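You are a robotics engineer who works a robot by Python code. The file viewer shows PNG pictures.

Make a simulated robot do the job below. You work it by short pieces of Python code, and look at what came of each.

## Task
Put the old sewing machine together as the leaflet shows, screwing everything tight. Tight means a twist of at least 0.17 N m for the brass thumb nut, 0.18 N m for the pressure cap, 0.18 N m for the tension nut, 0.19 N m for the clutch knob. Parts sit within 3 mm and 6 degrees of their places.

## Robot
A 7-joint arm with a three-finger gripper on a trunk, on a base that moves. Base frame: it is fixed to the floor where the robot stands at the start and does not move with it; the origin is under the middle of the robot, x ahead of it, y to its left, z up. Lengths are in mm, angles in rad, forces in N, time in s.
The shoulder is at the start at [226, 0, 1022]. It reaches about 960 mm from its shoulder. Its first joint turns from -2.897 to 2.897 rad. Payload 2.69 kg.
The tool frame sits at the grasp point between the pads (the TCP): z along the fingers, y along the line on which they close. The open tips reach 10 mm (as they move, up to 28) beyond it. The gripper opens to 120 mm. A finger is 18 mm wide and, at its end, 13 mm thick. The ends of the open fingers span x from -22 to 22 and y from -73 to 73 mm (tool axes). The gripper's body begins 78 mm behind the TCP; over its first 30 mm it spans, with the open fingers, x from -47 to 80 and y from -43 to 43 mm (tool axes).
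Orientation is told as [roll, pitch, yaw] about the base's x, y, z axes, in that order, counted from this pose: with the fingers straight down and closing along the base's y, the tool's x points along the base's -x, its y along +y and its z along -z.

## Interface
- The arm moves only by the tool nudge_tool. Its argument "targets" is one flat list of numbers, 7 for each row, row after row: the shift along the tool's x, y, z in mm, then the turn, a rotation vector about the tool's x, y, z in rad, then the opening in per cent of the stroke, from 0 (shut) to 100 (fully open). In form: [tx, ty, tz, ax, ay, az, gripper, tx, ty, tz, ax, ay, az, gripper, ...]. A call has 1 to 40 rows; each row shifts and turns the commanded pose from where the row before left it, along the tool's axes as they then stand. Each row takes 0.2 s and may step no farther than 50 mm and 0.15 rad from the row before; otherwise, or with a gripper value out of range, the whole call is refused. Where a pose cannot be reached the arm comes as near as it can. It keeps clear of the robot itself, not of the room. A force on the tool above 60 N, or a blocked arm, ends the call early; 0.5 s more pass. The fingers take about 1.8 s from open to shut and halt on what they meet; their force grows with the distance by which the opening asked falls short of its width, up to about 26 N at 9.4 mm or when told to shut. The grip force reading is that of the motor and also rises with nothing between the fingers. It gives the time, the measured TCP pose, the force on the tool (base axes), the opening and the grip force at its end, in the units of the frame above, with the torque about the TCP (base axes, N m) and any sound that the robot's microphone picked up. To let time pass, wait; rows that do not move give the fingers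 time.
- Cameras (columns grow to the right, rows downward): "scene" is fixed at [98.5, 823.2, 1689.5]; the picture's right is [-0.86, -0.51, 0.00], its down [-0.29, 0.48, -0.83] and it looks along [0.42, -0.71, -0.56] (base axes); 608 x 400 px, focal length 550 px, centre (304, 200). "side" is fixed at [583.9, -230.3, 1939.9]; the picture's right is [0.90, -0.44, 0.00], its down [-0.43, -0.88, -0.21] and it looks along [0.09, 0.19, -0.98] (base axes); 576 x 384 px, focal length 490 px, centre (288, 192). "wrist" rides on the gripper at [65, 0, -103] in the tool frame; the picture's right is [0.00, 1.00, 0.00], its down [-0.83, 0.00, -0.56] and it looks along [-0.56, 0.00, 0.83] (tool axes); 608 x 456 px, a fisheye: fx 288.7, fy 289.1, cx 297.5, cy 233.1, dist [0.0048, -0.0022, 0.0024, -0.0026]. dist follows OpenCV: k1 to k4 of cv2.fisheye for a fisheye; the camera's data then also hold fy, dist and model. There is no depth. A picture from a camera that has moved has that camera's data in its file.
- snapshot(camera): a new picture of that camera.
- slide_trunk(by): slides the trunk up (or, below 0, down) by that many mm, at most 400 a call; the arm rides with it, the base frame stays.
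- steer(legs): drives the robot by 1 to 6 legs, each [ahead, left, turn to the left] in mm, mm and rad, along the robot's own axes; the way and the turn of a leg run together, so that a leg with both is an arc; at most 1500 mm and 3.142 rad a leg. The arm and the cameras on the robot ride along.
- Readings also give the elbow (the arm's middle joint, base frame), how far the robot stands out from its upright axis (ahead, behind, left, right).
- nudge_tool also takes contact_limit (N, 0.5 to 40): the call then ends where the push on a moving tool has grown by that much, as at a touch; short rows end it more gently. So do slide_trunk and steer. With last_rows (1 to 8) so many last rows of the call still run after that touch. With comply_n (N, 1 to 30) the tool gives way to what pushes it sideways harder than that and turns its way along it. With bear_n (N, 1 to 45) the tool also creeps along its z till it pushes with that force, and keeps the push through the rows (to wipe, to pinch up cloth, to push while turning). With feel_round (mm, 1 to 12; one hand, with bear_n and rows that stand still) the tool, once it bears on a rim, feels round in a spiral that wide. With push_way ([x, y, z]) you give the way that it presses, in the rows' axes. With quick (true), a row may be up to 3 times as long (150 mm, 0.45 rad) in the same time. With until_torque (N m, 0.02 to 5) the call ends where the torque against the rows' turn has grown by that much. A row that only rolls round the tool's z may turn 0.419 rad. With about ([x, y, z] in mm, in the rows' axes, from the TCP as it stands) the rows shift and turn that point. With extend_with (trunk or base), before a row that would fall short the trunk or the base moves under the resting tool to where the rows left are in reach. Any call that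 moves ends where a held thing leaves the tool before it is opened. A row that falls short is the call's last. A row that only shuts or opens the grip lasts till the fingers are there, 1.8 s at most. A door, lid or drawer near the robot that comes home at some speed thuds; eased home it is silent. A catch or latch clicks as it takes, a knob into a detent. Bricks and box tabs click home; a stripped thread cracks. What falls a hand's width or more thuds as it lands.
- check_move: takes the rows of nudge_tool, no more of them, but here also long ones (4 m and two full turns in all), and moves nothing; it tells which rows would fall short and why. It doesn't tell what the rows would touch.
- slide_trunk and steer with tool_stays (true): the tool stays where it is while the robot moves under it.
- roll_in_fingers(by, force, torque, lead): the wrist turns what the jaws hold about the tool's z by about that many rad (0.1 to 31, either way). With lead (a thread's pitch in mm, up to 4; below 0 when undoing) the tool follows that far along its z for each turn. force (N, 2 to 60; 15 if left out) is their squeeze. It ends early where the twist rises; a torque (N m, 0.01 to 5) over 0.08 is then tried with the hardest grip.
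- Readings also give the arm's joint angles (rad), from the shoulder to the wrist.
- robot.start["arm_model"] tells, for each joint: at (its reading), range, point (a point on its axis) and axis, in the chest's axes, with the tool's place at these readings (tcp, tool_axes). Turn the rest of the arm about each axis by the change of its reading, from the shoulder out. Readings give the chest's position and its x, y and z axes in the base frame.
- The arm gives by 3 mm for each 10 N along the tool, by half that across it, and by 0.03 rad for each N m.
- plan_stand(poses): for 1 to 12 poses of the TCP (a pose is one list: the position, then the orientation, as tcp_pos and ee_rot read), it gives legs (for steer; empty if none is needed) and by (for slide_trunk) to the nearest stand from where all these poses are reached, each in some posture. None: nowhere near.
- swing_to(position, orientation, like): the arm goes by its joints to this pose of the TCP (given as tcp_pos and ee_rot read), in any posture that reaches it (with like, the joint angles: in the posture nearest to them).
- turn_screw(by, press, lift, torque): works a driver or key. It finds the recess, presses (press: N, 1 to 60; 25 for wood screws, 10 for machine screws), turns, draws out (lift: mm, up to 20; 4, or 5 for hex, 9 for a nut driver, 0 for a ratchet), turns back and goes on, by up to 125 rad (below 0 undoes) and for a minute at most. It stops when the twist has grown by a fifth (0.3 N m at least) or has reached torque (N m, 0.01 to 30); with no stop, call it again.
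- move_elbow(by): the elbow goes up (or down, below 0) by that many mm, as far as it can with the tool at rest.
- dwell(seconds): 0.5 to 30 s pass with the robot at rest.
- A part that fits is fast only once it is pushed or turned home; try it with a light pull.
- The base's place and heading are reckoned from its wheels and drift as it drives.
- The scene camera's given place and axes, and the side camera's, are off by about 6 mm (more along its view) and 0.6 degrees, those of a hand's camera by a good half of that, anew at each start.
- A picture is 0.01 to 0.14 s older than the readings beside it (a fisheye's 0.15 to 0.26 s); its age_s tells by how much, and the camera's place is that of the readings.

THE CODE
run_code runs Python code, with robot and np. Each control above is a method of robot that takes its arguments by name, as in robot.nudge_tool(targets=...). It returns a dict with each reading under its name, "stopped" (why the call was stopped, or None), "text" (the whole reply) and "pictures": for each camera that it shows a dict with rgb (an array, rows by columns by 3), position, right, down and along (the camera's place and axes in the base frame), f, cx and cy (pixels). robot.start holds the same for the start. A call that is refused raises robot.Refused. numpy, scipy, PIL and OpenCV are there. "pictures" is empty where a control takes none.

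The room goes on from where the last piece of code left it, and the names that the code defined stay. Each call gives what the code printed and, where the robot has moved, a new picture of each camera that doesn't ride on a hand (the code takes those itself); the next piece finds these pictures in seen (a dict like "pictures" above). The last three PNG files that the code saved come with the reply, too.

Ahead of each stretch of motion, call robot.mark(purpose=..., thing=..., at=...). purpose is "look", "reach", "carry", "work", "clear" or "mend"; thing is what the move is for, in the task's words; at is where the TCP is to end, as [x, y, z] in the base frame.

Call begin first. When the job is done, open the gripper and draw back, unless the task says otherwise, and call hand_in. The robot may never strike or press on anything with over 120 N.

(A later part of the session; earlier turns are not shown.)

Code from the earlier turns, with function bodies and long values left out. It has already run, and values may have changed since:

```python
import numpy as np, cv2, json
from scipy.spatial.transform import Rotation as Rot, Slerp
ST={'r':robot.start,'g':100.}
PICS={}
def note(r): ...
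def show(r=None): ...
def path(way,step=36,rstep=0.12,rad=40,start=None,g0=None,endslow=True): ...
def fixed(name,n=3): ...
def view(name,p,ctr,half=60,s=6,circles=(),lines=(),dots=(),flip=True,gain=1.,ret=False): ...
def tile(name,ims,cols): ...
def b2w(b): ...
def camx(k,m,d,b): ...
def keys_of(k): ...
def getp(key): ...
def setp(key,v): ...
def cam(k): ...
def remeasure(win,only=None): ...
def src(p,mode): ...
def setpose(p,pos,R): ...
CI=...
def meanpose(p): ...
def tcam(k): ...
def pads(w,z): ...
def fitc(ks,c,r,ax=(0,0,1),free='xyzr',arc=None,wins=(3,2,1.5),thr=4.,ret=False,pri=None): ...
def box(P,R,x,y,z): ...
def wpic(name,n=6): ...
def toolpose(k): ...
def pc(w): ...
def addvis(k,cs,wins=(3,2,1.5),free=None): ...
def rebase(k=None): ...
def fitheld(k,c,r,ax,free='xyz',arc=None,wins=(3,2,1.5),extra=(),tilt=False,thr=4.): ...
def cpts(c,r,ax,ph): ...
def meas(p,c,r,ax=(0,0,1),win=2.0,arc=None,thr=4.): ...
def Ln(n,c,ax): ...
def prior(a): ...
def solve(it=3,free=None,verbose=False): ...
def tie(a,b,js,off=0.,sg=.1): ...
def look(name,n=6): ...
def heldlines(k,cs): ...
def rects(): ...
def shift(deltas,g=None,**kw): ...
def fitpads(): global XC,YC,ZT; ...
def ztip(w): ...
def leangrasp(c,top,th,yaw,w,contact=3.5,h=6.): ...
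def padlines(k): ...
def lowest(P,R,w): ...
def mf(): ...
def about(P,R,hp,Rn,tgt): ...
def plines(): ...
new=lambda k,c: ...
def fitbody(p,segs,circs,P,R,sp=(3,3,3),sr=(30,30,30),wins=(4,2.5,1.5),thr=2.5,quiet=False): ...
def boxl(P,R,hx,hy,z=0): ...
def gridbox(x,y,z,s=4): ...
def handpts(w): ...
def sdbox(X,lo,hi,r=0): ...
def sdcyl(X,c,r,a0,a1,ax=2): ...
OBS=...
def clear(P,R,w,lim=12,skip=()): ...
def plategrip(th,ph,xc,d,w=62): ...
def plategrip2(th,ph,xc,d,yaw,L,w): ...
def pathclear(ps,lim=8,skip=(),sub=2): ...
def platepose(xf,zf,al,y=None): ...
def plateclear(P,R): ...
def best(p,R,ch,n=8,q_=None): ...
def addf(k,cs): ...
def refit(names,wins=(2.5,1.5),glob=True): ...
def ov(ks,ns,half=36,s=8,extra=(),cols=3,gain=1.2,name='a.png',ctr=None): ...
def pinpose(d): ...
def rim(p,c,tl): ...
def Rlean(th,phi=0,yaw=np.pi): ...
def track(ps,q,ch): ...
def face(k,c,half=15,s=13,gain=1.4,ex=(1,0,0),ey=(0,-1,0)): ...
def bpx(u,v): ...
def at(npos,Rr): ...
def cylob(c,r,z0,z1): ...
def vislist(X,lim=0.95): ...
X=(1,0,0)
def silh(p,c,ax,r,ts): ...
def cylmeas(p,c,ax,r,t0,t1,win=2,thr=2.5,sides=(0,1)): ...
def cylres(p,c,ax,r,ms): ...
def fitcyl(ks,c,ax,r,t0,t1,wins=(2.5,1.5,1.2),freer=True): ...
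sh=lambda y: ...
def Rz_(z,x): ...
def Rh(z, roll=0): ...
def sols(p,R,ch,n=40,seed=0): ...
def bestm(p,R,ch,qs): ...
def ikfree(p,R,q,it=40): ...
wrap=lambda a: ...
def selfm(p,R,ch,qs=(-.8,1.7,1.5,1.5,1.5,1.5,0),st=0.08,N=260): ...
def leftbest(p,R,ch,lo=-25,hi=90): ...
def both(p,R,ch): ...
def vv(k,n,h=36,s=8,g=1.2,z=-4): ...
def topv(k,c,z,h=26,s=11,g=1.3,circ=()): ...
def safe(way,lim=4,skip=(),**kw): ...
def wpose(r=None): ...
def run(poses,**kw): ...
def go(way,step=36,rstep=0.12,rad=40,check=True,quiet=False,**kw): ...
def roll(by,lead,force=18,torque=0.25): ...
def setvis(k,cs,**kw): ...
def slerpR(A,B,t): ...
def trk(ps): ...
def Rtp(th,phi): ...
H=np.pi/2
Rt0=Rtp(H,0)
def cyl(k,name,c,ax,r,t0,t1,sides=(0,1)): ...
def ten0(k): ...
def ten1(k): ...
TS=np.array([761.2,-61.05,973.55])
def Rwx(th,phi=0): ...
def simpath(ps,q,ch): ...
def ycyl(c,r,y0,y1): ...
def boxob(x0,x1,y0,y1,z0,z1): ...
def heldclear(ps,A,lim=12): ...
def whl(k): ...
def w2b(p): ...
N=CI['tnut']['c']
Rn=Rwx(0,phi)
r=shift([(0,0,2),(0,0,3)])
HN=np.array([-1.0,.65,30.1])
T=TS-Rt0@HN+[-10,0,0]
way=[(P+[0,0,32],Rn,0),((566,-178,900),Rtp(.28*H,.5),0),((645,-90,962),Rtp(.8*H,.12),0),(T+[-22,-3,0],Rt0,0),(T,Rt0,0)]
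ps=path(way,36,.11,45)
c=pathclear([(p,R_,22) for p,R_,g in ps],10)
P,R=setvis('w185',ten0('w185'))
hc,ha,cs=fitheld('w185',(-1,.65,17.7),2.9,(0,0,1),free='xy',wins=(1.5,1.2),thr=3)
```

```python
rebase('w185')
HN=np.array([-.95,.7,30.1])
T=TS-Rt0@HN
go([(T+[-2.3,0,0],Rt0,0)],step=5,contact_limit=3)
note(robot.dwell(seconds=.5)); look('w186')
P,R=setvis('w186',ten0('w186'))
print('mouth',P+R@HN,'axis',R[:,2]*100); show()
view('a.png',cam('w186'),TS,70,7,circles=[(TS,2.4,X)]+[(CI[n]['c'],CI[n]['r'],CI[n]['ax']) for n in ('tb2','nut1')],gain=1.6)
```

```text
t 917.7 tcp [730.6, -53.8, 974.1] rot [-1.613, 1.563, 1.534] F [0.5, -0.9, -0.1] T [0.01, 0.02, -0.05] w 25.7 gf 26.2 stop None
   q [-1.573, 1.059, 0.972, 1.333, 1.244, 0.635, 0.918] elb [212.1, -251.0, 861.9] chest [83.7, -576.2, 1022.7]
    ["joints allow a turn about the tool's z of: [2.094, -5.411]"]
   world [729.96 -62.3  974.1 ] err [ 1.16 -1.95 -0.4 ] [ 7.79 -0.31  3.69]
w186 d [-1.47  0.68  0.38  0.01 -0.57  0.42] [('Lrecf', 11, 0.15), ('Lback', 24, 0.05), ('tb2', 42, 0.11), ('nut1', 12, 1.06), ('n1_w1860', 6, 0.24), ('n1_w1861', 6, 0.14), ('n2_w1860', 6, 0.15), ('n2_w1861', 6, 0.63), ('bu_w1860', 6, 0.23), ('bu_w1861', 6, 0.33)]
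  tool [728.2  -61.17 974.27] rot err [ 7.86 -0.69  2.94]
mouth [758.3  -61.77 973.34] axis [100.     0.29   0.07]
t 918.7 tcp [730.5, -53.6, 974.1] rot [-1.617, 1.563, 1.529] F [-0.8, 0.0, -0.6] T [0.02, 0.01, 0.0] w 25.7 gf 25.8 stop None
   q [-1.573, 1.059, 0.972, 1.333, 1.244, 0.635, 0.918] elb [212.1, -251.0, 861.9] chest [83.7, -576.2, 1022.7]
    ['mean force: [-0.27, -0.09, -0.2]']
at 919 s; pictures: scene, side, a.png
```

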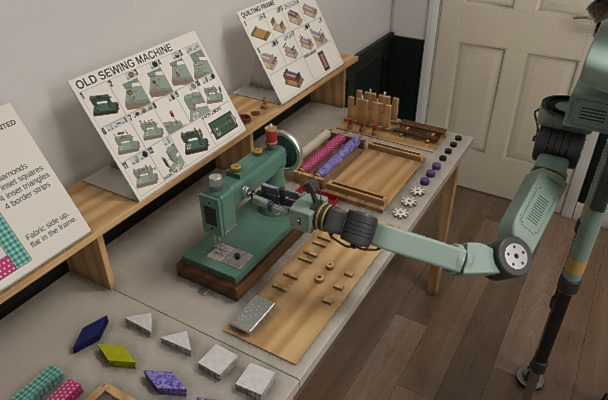

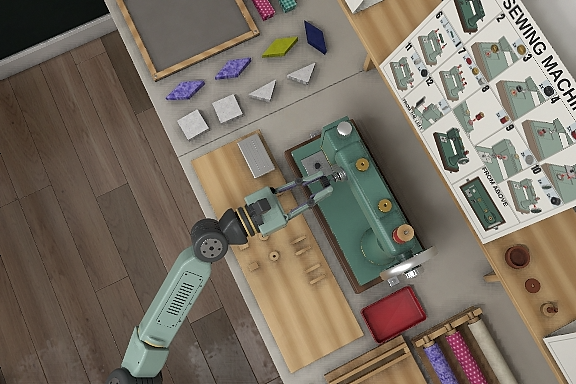

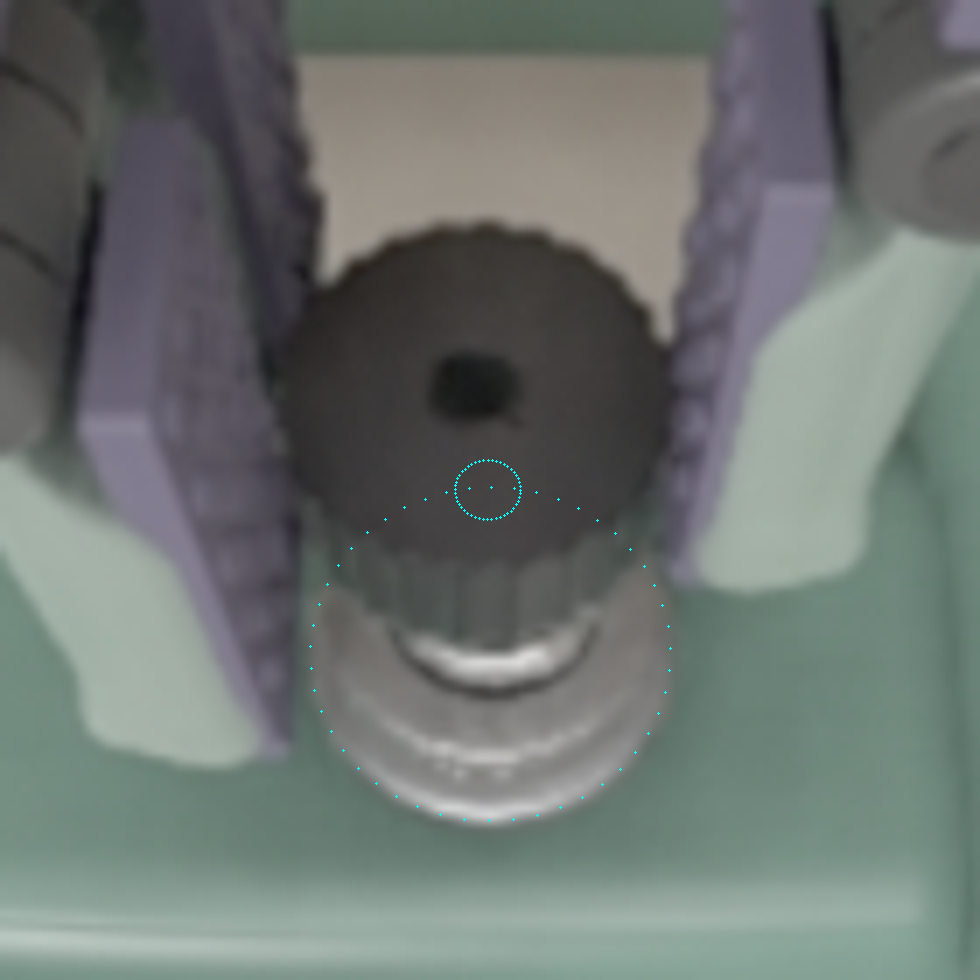

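```python
rebase('w186'); P,R=ST['cmd']
T=TS-R@HN
ps=[(T+[x,0,0],R,0) for x in (-2.3,-1.7,-1,-.2,.7,1.6,2.5,3.4,4.3,5.2,6.1,7,7.9)]
r=run(ps,contact_limit=3); show(r)
look('w187')
P,R=setvis('w187',ten0('w187'))
print('mouth',P+R@HN,'axis',R[:,2]*100); show()
view('a.png',cam('w187'),TS,70,7,circles=[(TS,2.4,X)]+[(CI[n]['c'],CI[n]['r'],CI[n]['ax']) for n in ('tb2','nut1')],gain=1.6)
```

```text
t 922.0 tcp [739.8, -53.2, 973.8] rot [-1.528, 1.565, 1.62] F [-0.3, -0.4, 0.8] T [-0.03, 0.01, -0.06] w 25.7 gf 26.2 stop stopped in row 13: the force on the tool changed by as much as was asked; the commanded pose now lies on the row's line, as far along as the tool got
   q [-1.545, 1.07, 0.963, 1.302, 1.237, 0.632, 0.934] elb [222.4, -249.5, 865.6] chest [83.7, -576.2, 1022.7]
    ["joints allow a turn about the tool's z of: [2.094, -5.411]", "stopped in row 13: the force on the tool changed by as much as was asked; the commanded pose now lies on the row's line, as far along as the tool got"]
w187 d [-0.5   0.31  0.58  0.42  1.09  2.81] [('Lrecf', 11, 0.11), ('Lback', 25, 0.1), ('tb2', 45, 0.25), ('nut1', 10, 0.34), ('n1_w1870', 6, 0.44), ('n1_w1871', 6, 0.22), ('n2_w1870', 5, 0.15), ('n2_w1871', 6, 0.31), ('bu_w1870', 6, 0.2), ('bu_w1871', 6, 0.56)]
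  tool [738.51 -60.34 973.92] rot err [ 1.39  1.04 -2.61]
mouth [768.61 -60.97 972.93] axis [100.     0.21  -0.13]
t 922.6 tcp [739.8, -53.2, 973.8] rot [-1.527, 1.564, 1.615] F [0.0, 0.5, -0.1] T [0.0, 0.02, -0.04] w 25.7 gf 25.8 stop None
   q [-1.545, 1.07, 0.963, 1.302, 1.237, 0.632, 0.934] elb [222.4, -249.5, 865.6] chest [83.7, -576.2, 1022.7]
    ['mean force: [-0.12, -0.51, -0.01]']
at 923 s; pictures: scene, side, a.png
```

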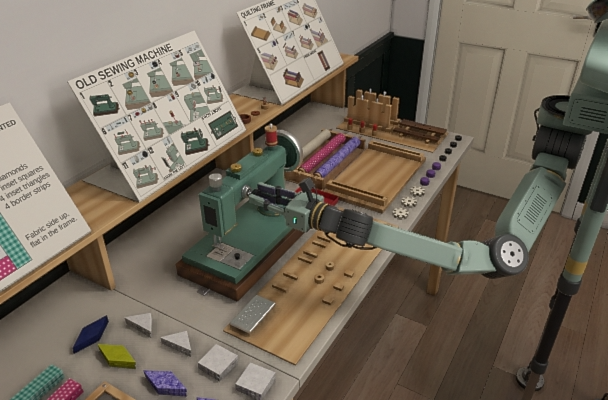

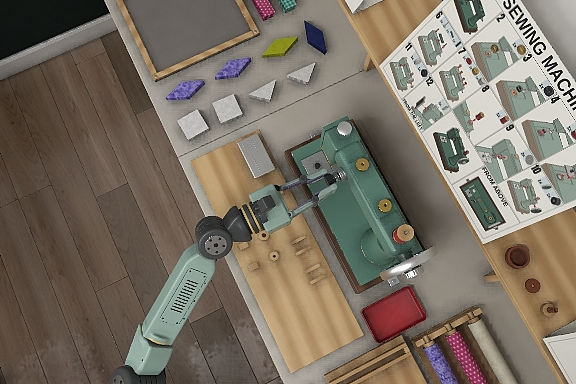

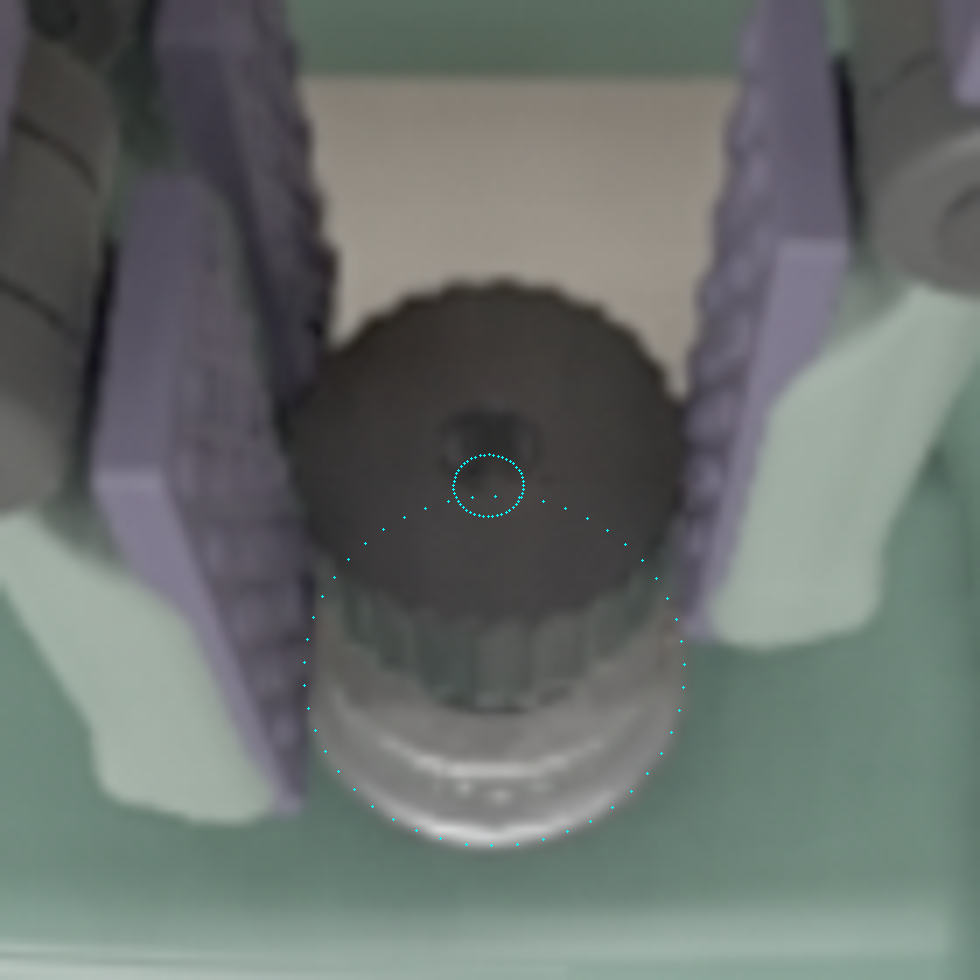

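```python
robot.mark(purpose='work',thing='tension nut',at=w2b(T+[11,0,0]))
r=note(robot.nudge_tool(targets=[0,0,0,0,0,0,0]*6,bear_n=4)); show(r); ST['cmd']=wpose(r)
look('w188'); show()
P,R=setvis('w188',ten0('w188'))
print('mouth',P+R@HN,'axis',R[:,2]*100)
for a in np.arange(0,6.3,.5):
    print(round(a,1),clear(P+[4,0,0],R@Rot.from_rotvec([0,0,a]).as_matrix(),48,15,skip=('tstud','tstack')))
```

```text
t 924.0 tcp [739.8, -53.2, 973.8] rot [-1.451, 1.564, 1.69] F [-5.3, -3.9, -1.4] T [-0.02, 0.02, -0.08] w 25.7 gf 26.5 stop None
   q [-1.543, 1.07, 0.962, 1.297, 1.234, 0.635, 0.937] elb [222.5, -249.8, 864.6] chest [83.4, -576.4, 1022.7]
    ['mean force: [-3.79, -2.48, -0.86]', "joints allow a turn about the tool's z of: [2.094, -5.411]"]
t 924.5 tcp [739.8, -53.1, 973.8] rot [-1.437, 1.564, 1.704] F [-4.8, -4.0, -0.6] T [-0.01, 0.05, -0.08] w 25.7 gf 25.8 stop None
   q [-1.541, 1.07, 0.962, 1.297, 1.234, 0.637, 0.937] elb [222.5, -249.8, 864.6] chest [83.4, -576.4, 1022.7]
    ['mean force: [-4.94, -3.18, -0.33]']
w188 d [-0.37  0.79  0.3   0.73  1.11  1.67] [('Lrecf', 11, 0.1), ('Lback', 25, 0.23), ('tb2', 46, 0.26), ('nut1', 10, 0.37), ('n1_w1880', 6, 0.25), ('n1_w1881', 6, 0.11), ('n2_w1880', 5, 0.12), ('n2_w1881', 6, 0.3), ('bu_w1880', 6, 0.18), ('bu_w1881', 6, 0.41)]
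  tool [738.42 -60.18 973.98] rot err [0.53 1.05 1.47]
mouth [768.52 -60.89 972.97] axis [100.    -0.08  -0.19]
0.0 []
0.5 []
1.0 []
1.5 []
2.0 []
2.5 []
3.0 []
3.5 []
4.0 []
4.5 []
5.0 []
5.5 []
6.0 []
at 925 s; pictures: scene, side
```

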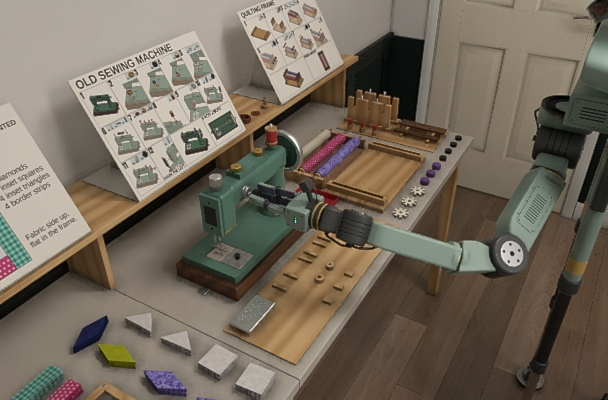

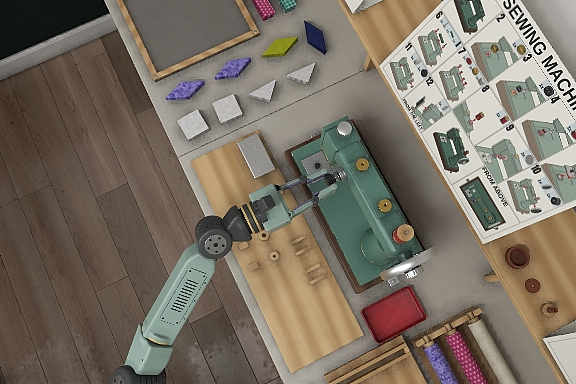

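```python
print(R.T@np.array([0,-.6,0]))
rows=[0,.6,0,0,0,0,0]+[0,0,0,0,0,.15,0]+[0,0,0,0,0,.27,0]*6+[0,0,0,0,0,.13,0]
print(robot.check_move(targets=rows)['text'])
r=note(robot.nudge_tool(targets=rows,bear_n=4,until_torque=0.15)); show(r); ST['cmd']=wpose(r)
look('w189'); show()
view('a.png',cam('w189'),TS,100,5,gain=1.6)
```

```text
[0.  0.6 0. ]
every row is in reach
t 926.8 tcp [740.0, -53.9, 973.7] rot [-1.568, -0.332, 1.57] F [-1.3, -3.0, -0.9] T [-0.01, -0.02, -0.06] w 25.7 gf 25.6 stop None
   q [-1.47, 0.991, 0.792, 1.302, 1.401, 0.731, 2.789] elb [242.1, -264.0, 845.0] chest [83.6, -576.4, 1022.7]
    ["joints allow a turn about the tool's z of: [0.175, -6.283]"]
t 927.3 tcp [740.0, -53.9, 973.7] rot [-1.57, -0.334, 1.569] F [-1.4, -3.4, 0.2] T [-0.01, -0.02, -0.07] w 25.7 gf 25.3 stop None
   q [-1.468, 0.991, 0.792, 1.3, 1.4, 0.733, 2.793] elb [242.1, -264.0, 845.0] chest [83.6, -576.4, 1022.7]
    ['mean force: [-2.21, -2.97, -0.4]']
at 927 s; pictures: scene, side, a.png
```

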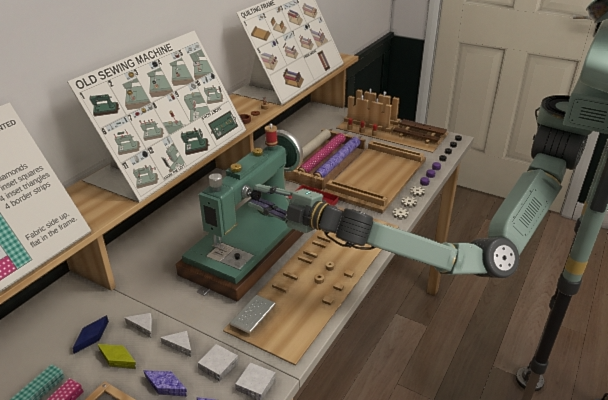

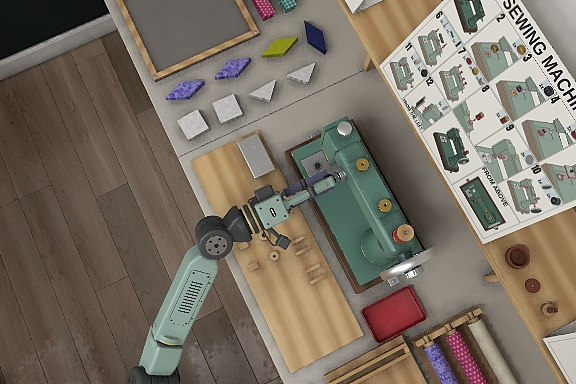

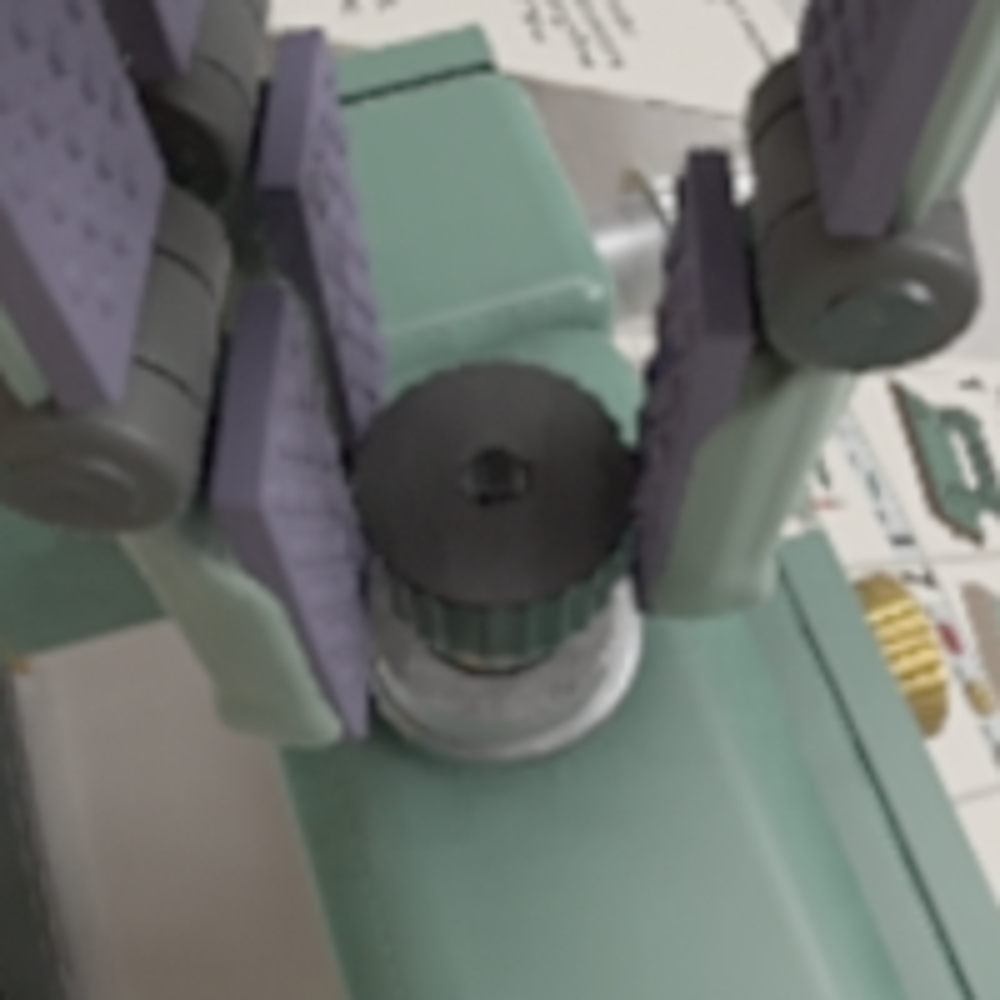

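```python
r=shift([(-1.2,-.3,0),(-1.3,-.3,0),(0,0,0),(0,0,0),(0,0,0)])
```

```text
t 928.4 tcp [740.0, -53.9, 973.7] rot [-1.572, -0.333, 1.571] F [2.8, 1.0, -2.0] T [0.0, -0.1, -0.04] w 25.7 gf 26.3 stop None
   q [-1.47, 0.991, 0.792, 1.304, 1.4, 0.731, 2.789] elb [240.1, -263.4, 845.5] chest [83.9, -576.1, 1022.6]
    ['mean force: [2.57, 0.78, -1.04]', "joints allow a turn about the tool's z of: [0.175, -6.283]"]
at 928 s; pictures: scene, side
```

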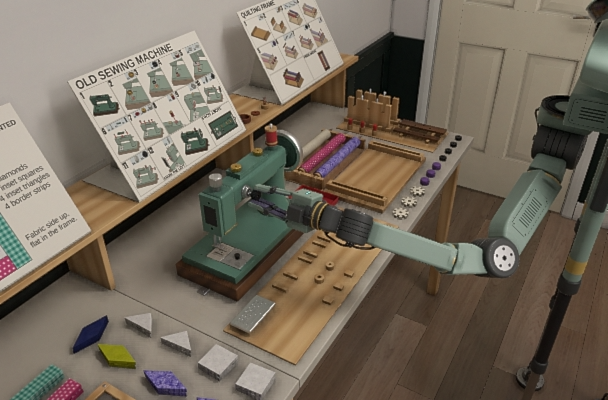

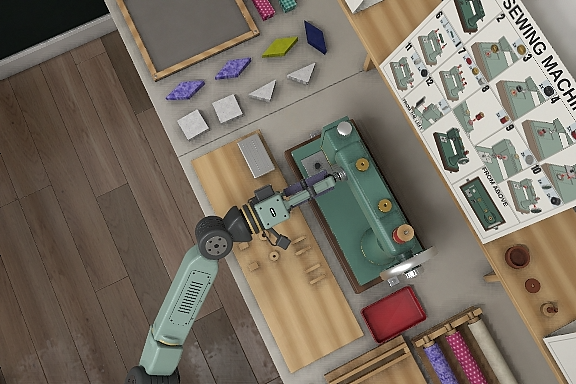

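```python
r=shift([(1.5,0,-.1)])
r=roll(28,1.15,force=18,torque=0.26)
look('w190')
view('a.png',cam('w190'),TS,100,5,gain=1.6)
```

```text
t 928.8 tcp [740.0, -53.9, 973.6] rot [-1.572, -0.333, 1.571] F [-0.4, -0.7, -0.5] T [0.0, -0.04, -0.07] w 25.7 gf 25.3 stop None
   q [-1.47, 0.991, 0.792, 1.304, 1.4, 0.73, 2.791] elb [240.6, -265.0, 844.6] chest [83.7, -576.2, 1022.7]
    ["joints allow a turn about the tool's z of: [0.175, -6.283]"]
t 993.6 tcp [742.3, -53.6, 973.4] rot [-1.578, -0.157, 1.583] F [0.4, -0.6, 0.3] T [0.0, -0.02, -0.02] w 38.4 gf 0.1 stop None
   q [-1.429, 0.956, 0.716, 1.307, 1.471, 0.759, 2.602] elb [248.6, -273.2, 835.4] chest [83.7, -576.2, 1022.7]
    ['mean force: [0.05, 0.07, 0.03]', 'fingers rolled: 18.675', 'strokes: 7']
at 994 s; pictures: scene, side, a.png
```

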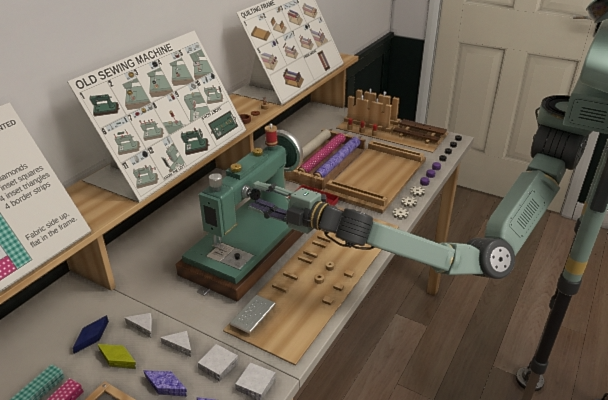

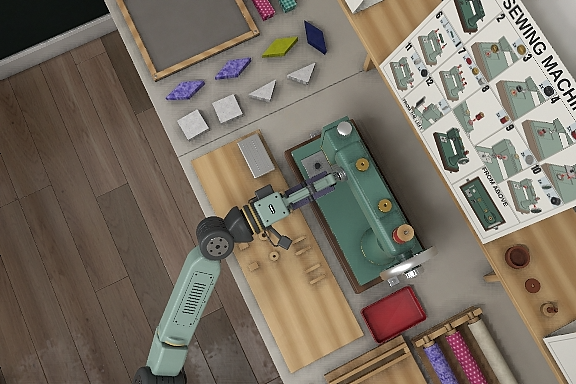

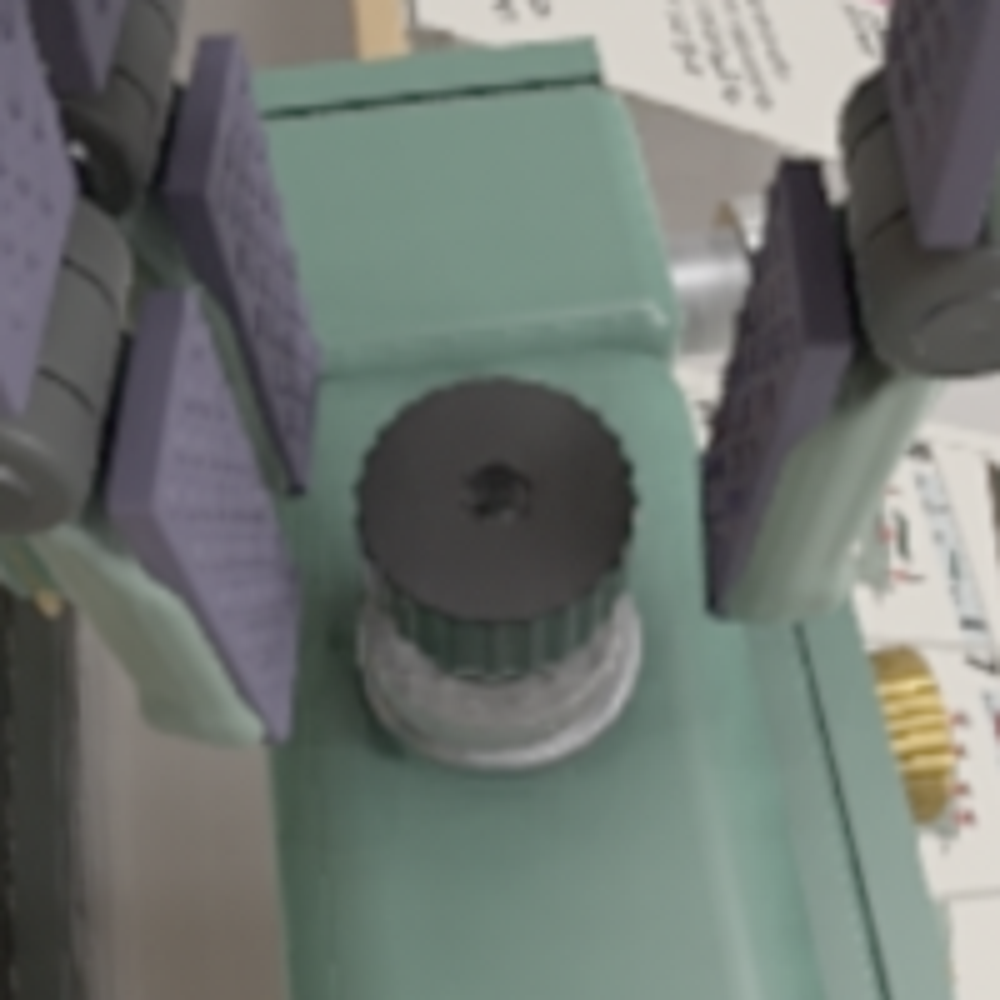

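```python
for k in ('w189','w190'):
    P,R=setvis(k,[('tb2',(0,80))]) if False else toolpose(k)
    hc,ha,cs=fitheld(k,(-1,.65,17.7),12.99,(0,0,1),free='xyz',wins=(2,1.5,1.2),thr=3)
    print(k,P,P+R@hc)
    print(fitc([k],CI['tb2']['c'],CI['tb2']['r'],X,free='xyz',arc=(90,75) ,wins=(2,1.5)) if False else '')
print(CI['tb2'])
ims=[view('x',cam(k),TS+[6,0,0],50,9,circles=[(CI['tb2']['c'],CI['tb2']['r'],X),((x,TS[1],TS[2]),13,X),((x+12.5,TS[1],TS[2]),13,X)],gain=2.0,ret=True) for k,x in (('w189',756.3),('w190',759))]
tile('a.png',ims,2)
```

```text
held [ 1.28  0.63 14.5 ] r 12.99 axis [  0.   0. 100.] n 73 mad 0.22
w189 [739.49 -61.98 973.76] [753.99 -63.02 972.73]

  held [-0.24  0.46 18.62] r 12.99 axis [  0.   0. 100.] n 68 mad 0.24
w190 [741.07 -61.6  973.63] [759.69 -61.15 973.35]

{'c': array([792.6, -61.1, 973.8]), 'r': 15.65, 'ax': array([1., 0., 0.])}
at 994 s; pictures: a.png
```

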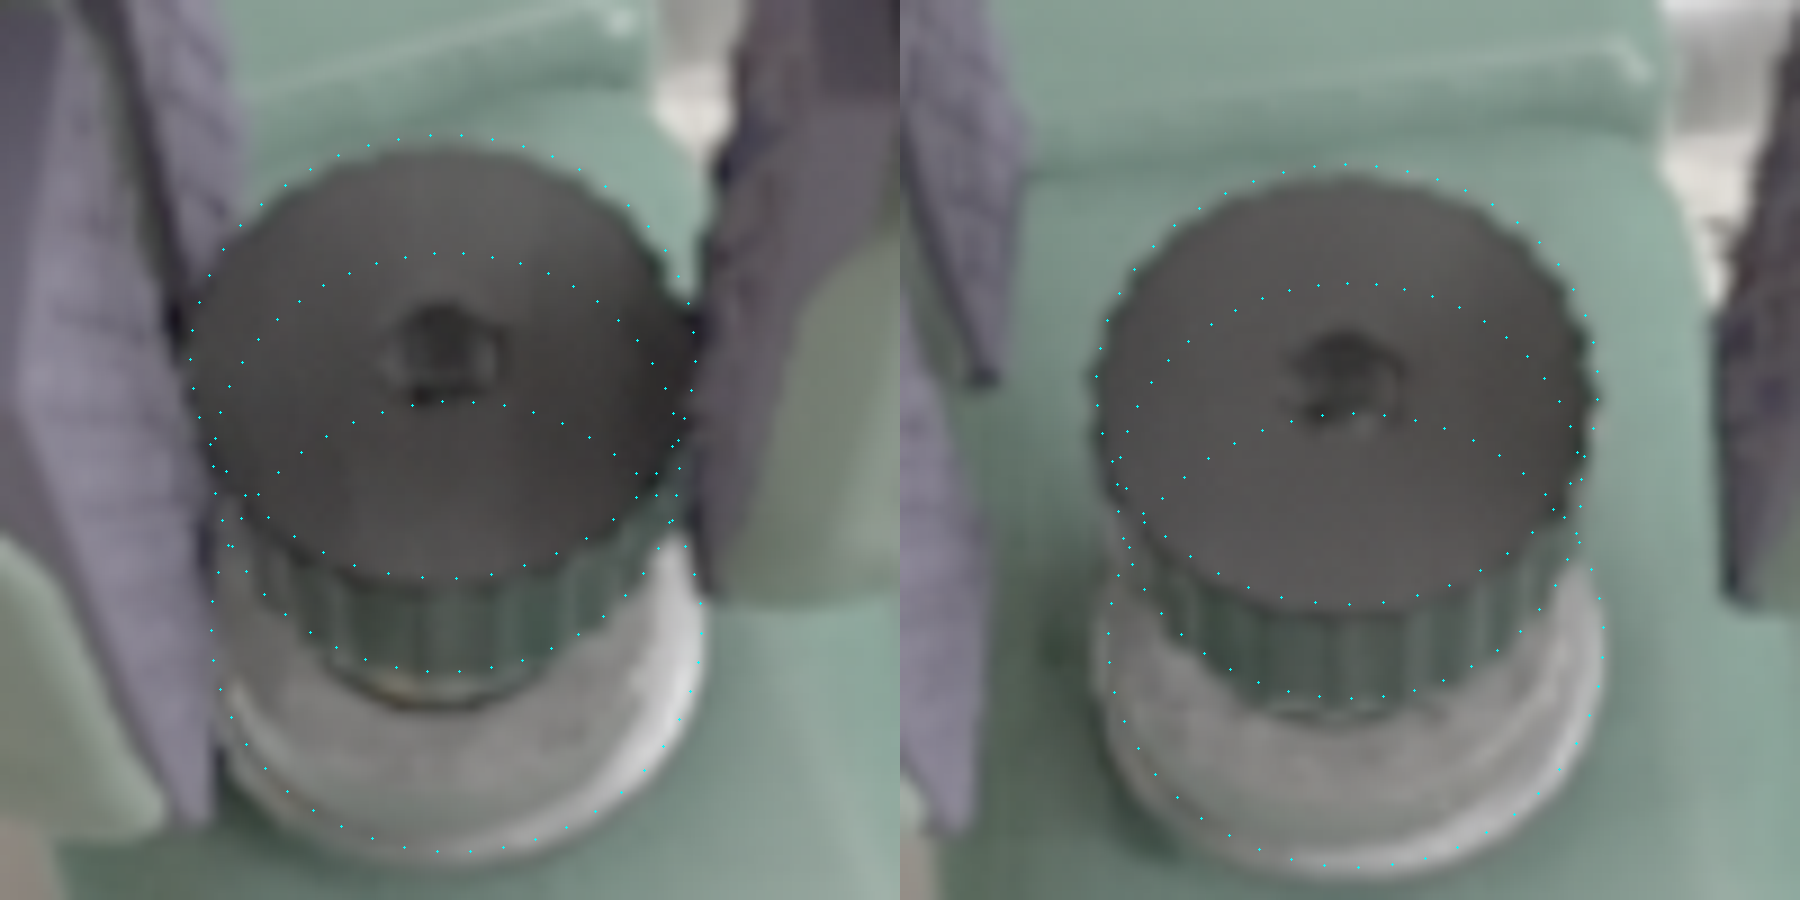

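```python
r=roll(18,0.9,force=18,torque=0.26)
look('w191')
hc,ha,cs=fitheld('w191',(-.6,.5,18.6),12.99,(0,0,1),free='xyz',wins=(2,1.5,1.2),thr=3)
P,R=toolpose('w191'); print(P,P+R@hc)
view('a.png',cam('w191'),TS,100,5,gain=1.6)
```

```text
t 1033.3 tcp [742.4, -51.9, 972.6] rot [1.567, 1.215, -1.571] F [0.3, -0.3, 0.9] T [0.02, -0.01, -0.01] w 38.4 gf 0.1 stop the twist at the wrist rose to the torque asked for
   q [-1.463, 0.99, 0.787, 1.299, 1.408, 0.73, 0.529] elb [245.6, -267.7, 845.1] chest [83.7, -576.2, 1022.7]
    ['mean force: [0.02, 0.15, -0.44]', 'fingers rolled: 4.52', 'strokes: 5', 'stopped: the twist at the wrist rose to the torque asked for']
  held [ 1.5   0.63 15.97] r 12.99 axis [  0.   0. 100.] n 75 mad 0.21
[741.61 -60.35 972.33] [757.58 -60.39 973.94]
at 1034 s; pictures: scene, side, a.png
```

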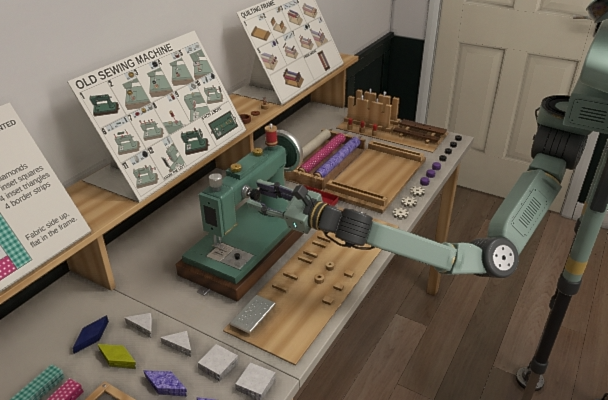

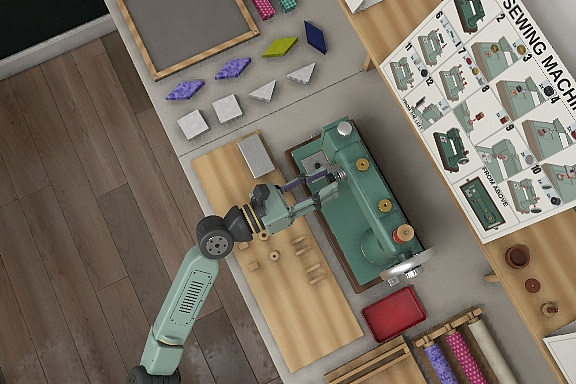

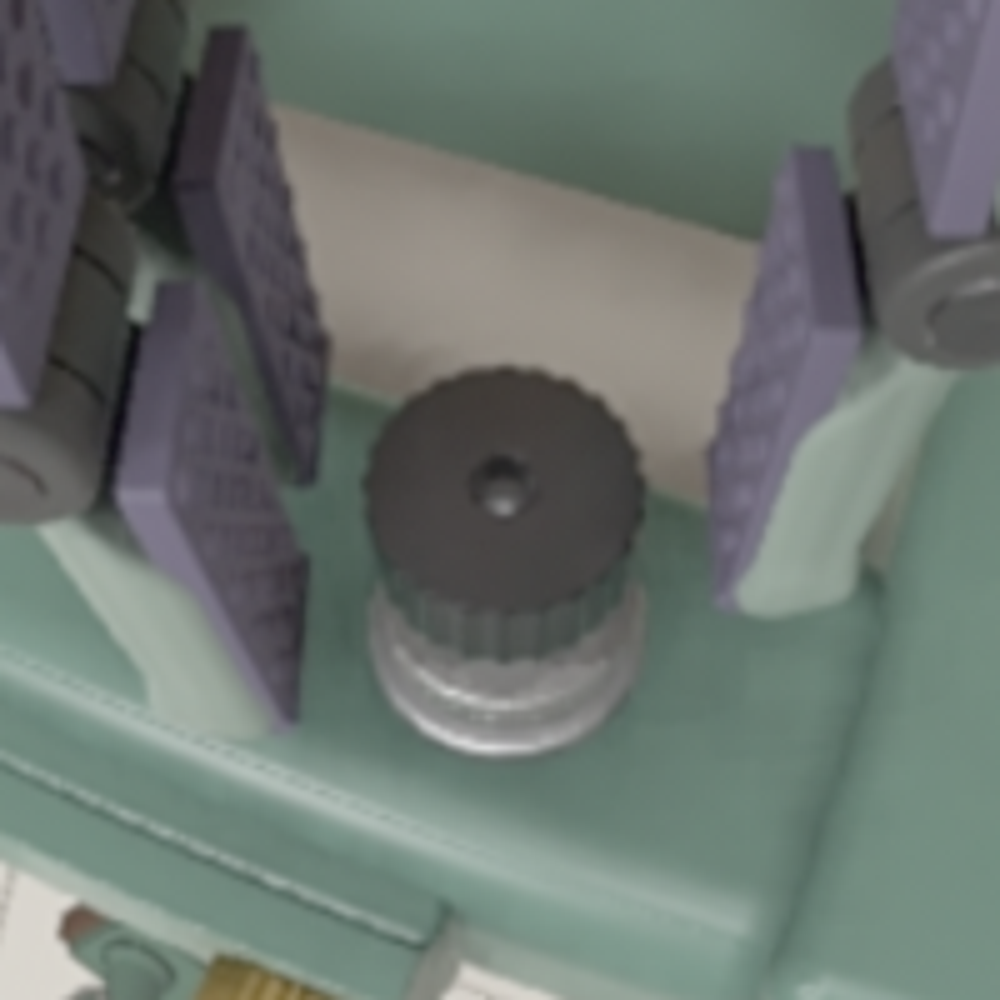

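```python
fixed('f191',8)
print([k for k in PICS if 'scene' in k or 'side' in k])
sc=cam('f191_scene'); sd=cam('f191_side')
a=view('x',sc,(823,37.5,953),30,16,gain=1.6,ret=True)
b=view('x',sc,(663,109,784),30,16,gain=1.0,ret=True)
tile('a.png',[a,b],2)
a=view('x',sd,(663,109,784),30,16,gain=1.0,ret=True)
p=cam('w185')
b=view('x',p,(608-345,456-375),60,8,gain=1.0,ret=True,flip=False)
tile('b.png',[a,b],2)
print(vislist(np.array([663,109,784.])))
print(vislist(np.array([823,38,953.])))
```

```text
['0_scene', '0_side', '1_scene', '1_side', '2_scene', '2_side', '3_scene', '3_side', '4_scene', '4_side', '5_scene', '5_side', '6_scene', '6_side', '9_scene', '9_side', '33_scene', '33_side', 'f41_scene', 'f41_side', 'f51_scene', 'f51_side', 'f54_scene', 'f54_side', 'f58_scene', 'f58_side', 'f59_scene', 'f59_side', 'f63_scene', 'f63_side', 'f68_scene', 'f68_side', 'f79_scene', 'f79_side', 'f100_scene', 'f100_side', 'f121_scene', 'f121_side', 'f164_scene', 'f164_side', 'f191_scene', 'f191_side']
[(117, 'w66', [0.06, -0.25, 0.97]), (118, 'w65', [0.06, -0.25, 0.97]), (137, 'w64', [0.05, -0.22, 0.98]), (148, 'w83', [-0.47, -0.23, 0.85]), (152, 'w70', [-0.14, -0.66, 0.74]), (169, 'w7', [-0.79, -0.36, 0.5]), (184, 'w69', [-0.13, -0.55, 0.83]), (190, 'w14', [-0.63, -0.63, 0.46]), (193, 'w114', [-0.32, -0.73, 0.61]), (196, 'w13', [-0.6, -0.6, 0.53]), (196, 'w75', [-0.81, -0.12, 0.57]), (198, 'w4', [-0.4, -0.41, 0.82]), (199, 'w10', [0.01, -0.66, 0.75]), (200, 'w74', [-0.8, -0.12, 0.59]), (201, 'w6', [-0.69, -0.32, 0.65]), (212, 'w113', [-0.29, -0.67, 0.69]), (224, 'w20', [-0.57, -0.72, 0.4]), (225, 'w21', [-0.57, -0.72, 0.4]), (227, 'w19', [-0.56, -0.72, 0.4]), (231, 'w42', [0.02, -0.86, 0.51]), (235, 'w5', [-0.52, -0.37, 0.77]), (260, 'w41', [0.01, -0.77, 0.64]), (285, 'w49', [-0.22, -0.86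, 0.47]), (285, 'w50', [-0.23, -0.85, 0.47]), (288, 'w103', [0.36, -0.83, 0.41]), (289, 'w102', [0.36, -0.84, 0.41]), (291, 'w34', [-0.48, -0.86, 0.19]), (292, 'w36', [-0.48, -0.86, 0.15]), (293, 'w104', [0.36, -0.82, 0.44]), (294, 'w37', [-0.48, -0.86, 0.18]), (295, 'w35', [-0.48, -0.86, 0.17]), (297, 'w48', [-0.22, -0.83, 0.52]), (305, 'w101', [0.34, -0.79, 0.5]), (322, 'w67', [0.2, -0.21, 0.96]), (322, 'w68', [0.19, -0.21, 0.96]), (438, 'w53', [0.37, -0.37, 0.85]), (439, 'w118', [0.37, -0.38, 0.85]), (441, 'w121', [0.41, -0.37, 0.84]), (444, 'w117', [0.37, -0.37, 0.85]), (446, 'w116', [0.36, -0.37, 0.85]), (448, 'w120', [0.48, -0.3, 0.83]), (454, 'w52', [0.36, -0.35, 0.86]), (458, 'w115', [0.36, -0.36, 0.86]), (460, 'w54', [0.35, -0.35, 0.87]), (465, 'w51', [0.35, -0.34, 0.87]), (470, 'w1', [-0.25, -0.85, 0.46]), (471, 'w87', [0.35, -0.52, 0.78]), (471, 'w88', [0.35, -0.52, 0.78]), (474, 'w90', [0.41, -0.49, 0.77]), (475, 'w86', [0.34, -0.51, 0.78]), (478, 'w85', [0.34, -0.51, 0.79]), (485, 'w47', [0.34, -0.6, 0.73]), (486, 'w44', [0.18, -0.54, 0.83]), (492, 'w45', [0.26, -0.59, 0.77]), (499, 'w46', [0.33, -0.58, 0.75]), (503, 'w112', [0.45, -0.53, 0.72]), (518, 'w82', [0.3, -0.64, 0.7]), (519, 'w79', [0.3, -0.64, 0.7]), (520, 'w78', [0.31, -0.64, 0.7]), (521, 'w80', [0.3, -0.64, 0.71]), (524, 'w110', [0.31, -0.64, 0.7]), (525, 'w111', [0.36, -0.62, 0.7]), (525, 'w81', [0.3, -0.64, 0.71]), (526, 'w77', [0.31, -0.63, 0.71]), (526, 'w92', [0.41, -0.6, 0.69]), (526, 'w93', [0.41, -0.6, 0.69]), (527, 'w109', [0.31, -0.64, 0.71]), (529, 'w76', [0.31, -0.63, 0.72]), (532, 'w108', [0.3, -0.63, 0.71]), (536, 'w91', [0.41, -0.58, 0.7]), (549, 'w63', [0.29, -0.64, 0.71]), (552, 'w61', [0.29, -0.68, 0.67]), (554, 'w62', [0.29, -0.68, 0.67]), (560, 'w60', [0.29, -0.68, 0.68]), (566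, 'w59', [0.29, -0.67, 0.68]), (587, 'w58', [0.28, -0.66, 0.7])]
[(214, 'w119', [-0.3, -0.17, 0.94]), (217, 'w120', [0.25, -0.29, 0.92]), (220, 'w121', [0.09, -0.41, 0.91]), (223, 'w53', [0.01, -0.4, 0.91]), (225, 'w118', [0.01, -0.43, 0.9]), (230, 'w117', [0.02, -0.42, 0.91]), (232, 'w116', [0.01, -0.41, 0.91]), (232, 'w89', [-0.27, -0.44, 0.86]), (240, 'w52', [0.02, -0.37, 0.93]), (245, 'w115', [0.01, -0.39, 0.92]), (247, 'w54', [0.01, -0.36, 0.93]), (253, 'w51', [0.01, -0.35, 0.94]), (256, 'w90', [0.14, -0.64, 0.76]), (264, 'w87', [0.01, -0.66, 0.75]), (264, 'w88', [0.01, -0.66, 0.75]), (267, 'w86', [0.01, -0.65, 0.76]), (270, 'w85', [0.01, -0.64, 0.77]), (283, 'w112', [0.23, -0.69, 0.68]), (286, 'w47', [0.01, -0.76, 0.64]), (298, 'w46', [0.01, -0.73, 0.68]), (303, 'w45', [-0.11, -0.72, 0.69]), (309, 'w44', [-0.24, -0.61, 0.75]), (315, 'w93', [0.18, -0.77, 0.62]), (316, 'w92', [0.18, -0.77, 0.62]), (323, 'w111', [0.09, -0.79, 0.61]), (323, 'w91', [0.18, -0.74, 0.64]), (327, 'w78', [0.01, -0.8, 0.6]), (327, 'w82', [-0.01, -0.8, 0.6]), (328, 'w79', [-0.01, -0.8, 0.6]), (330, 'w80', [-0.01, -0.8, 0.6]), (331, 'w110', [0.01, -0.8, 0.6]), (332, 'w77', [0.01, -0.79, 0.61]), (333, 'w109', [0.01, -0.79, 0.61]), (333, 'w81', [-0.01, -0.79, 0.61]), (335, 'w76', [0.01, -0.78, 0.63]), (338, 'w108', [0.0, -0.78, 0.62]), (357, 'w63', [0.0, -0.79, 0.62]), (366, 'w34', [-0.82, -0.49, -0.31]), (366, 'w61', [0.0, -0.84, 0.55]), (368, 'w62', [0.01, -0.84, 0.55]), (370, 'w37', [-0.81, -0.49, -0.31]), (372, 'w35', [-0.81, -0.49, -0.32]), (372, 'w60', [0.01, -0.83, 0.56]), (377, 'w59', [0.01, -0.82, 0.58]), (397, 'w58', [0.01, -0.8, 0.6])]
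at 1034 s; pictures: a.png, b.png
```

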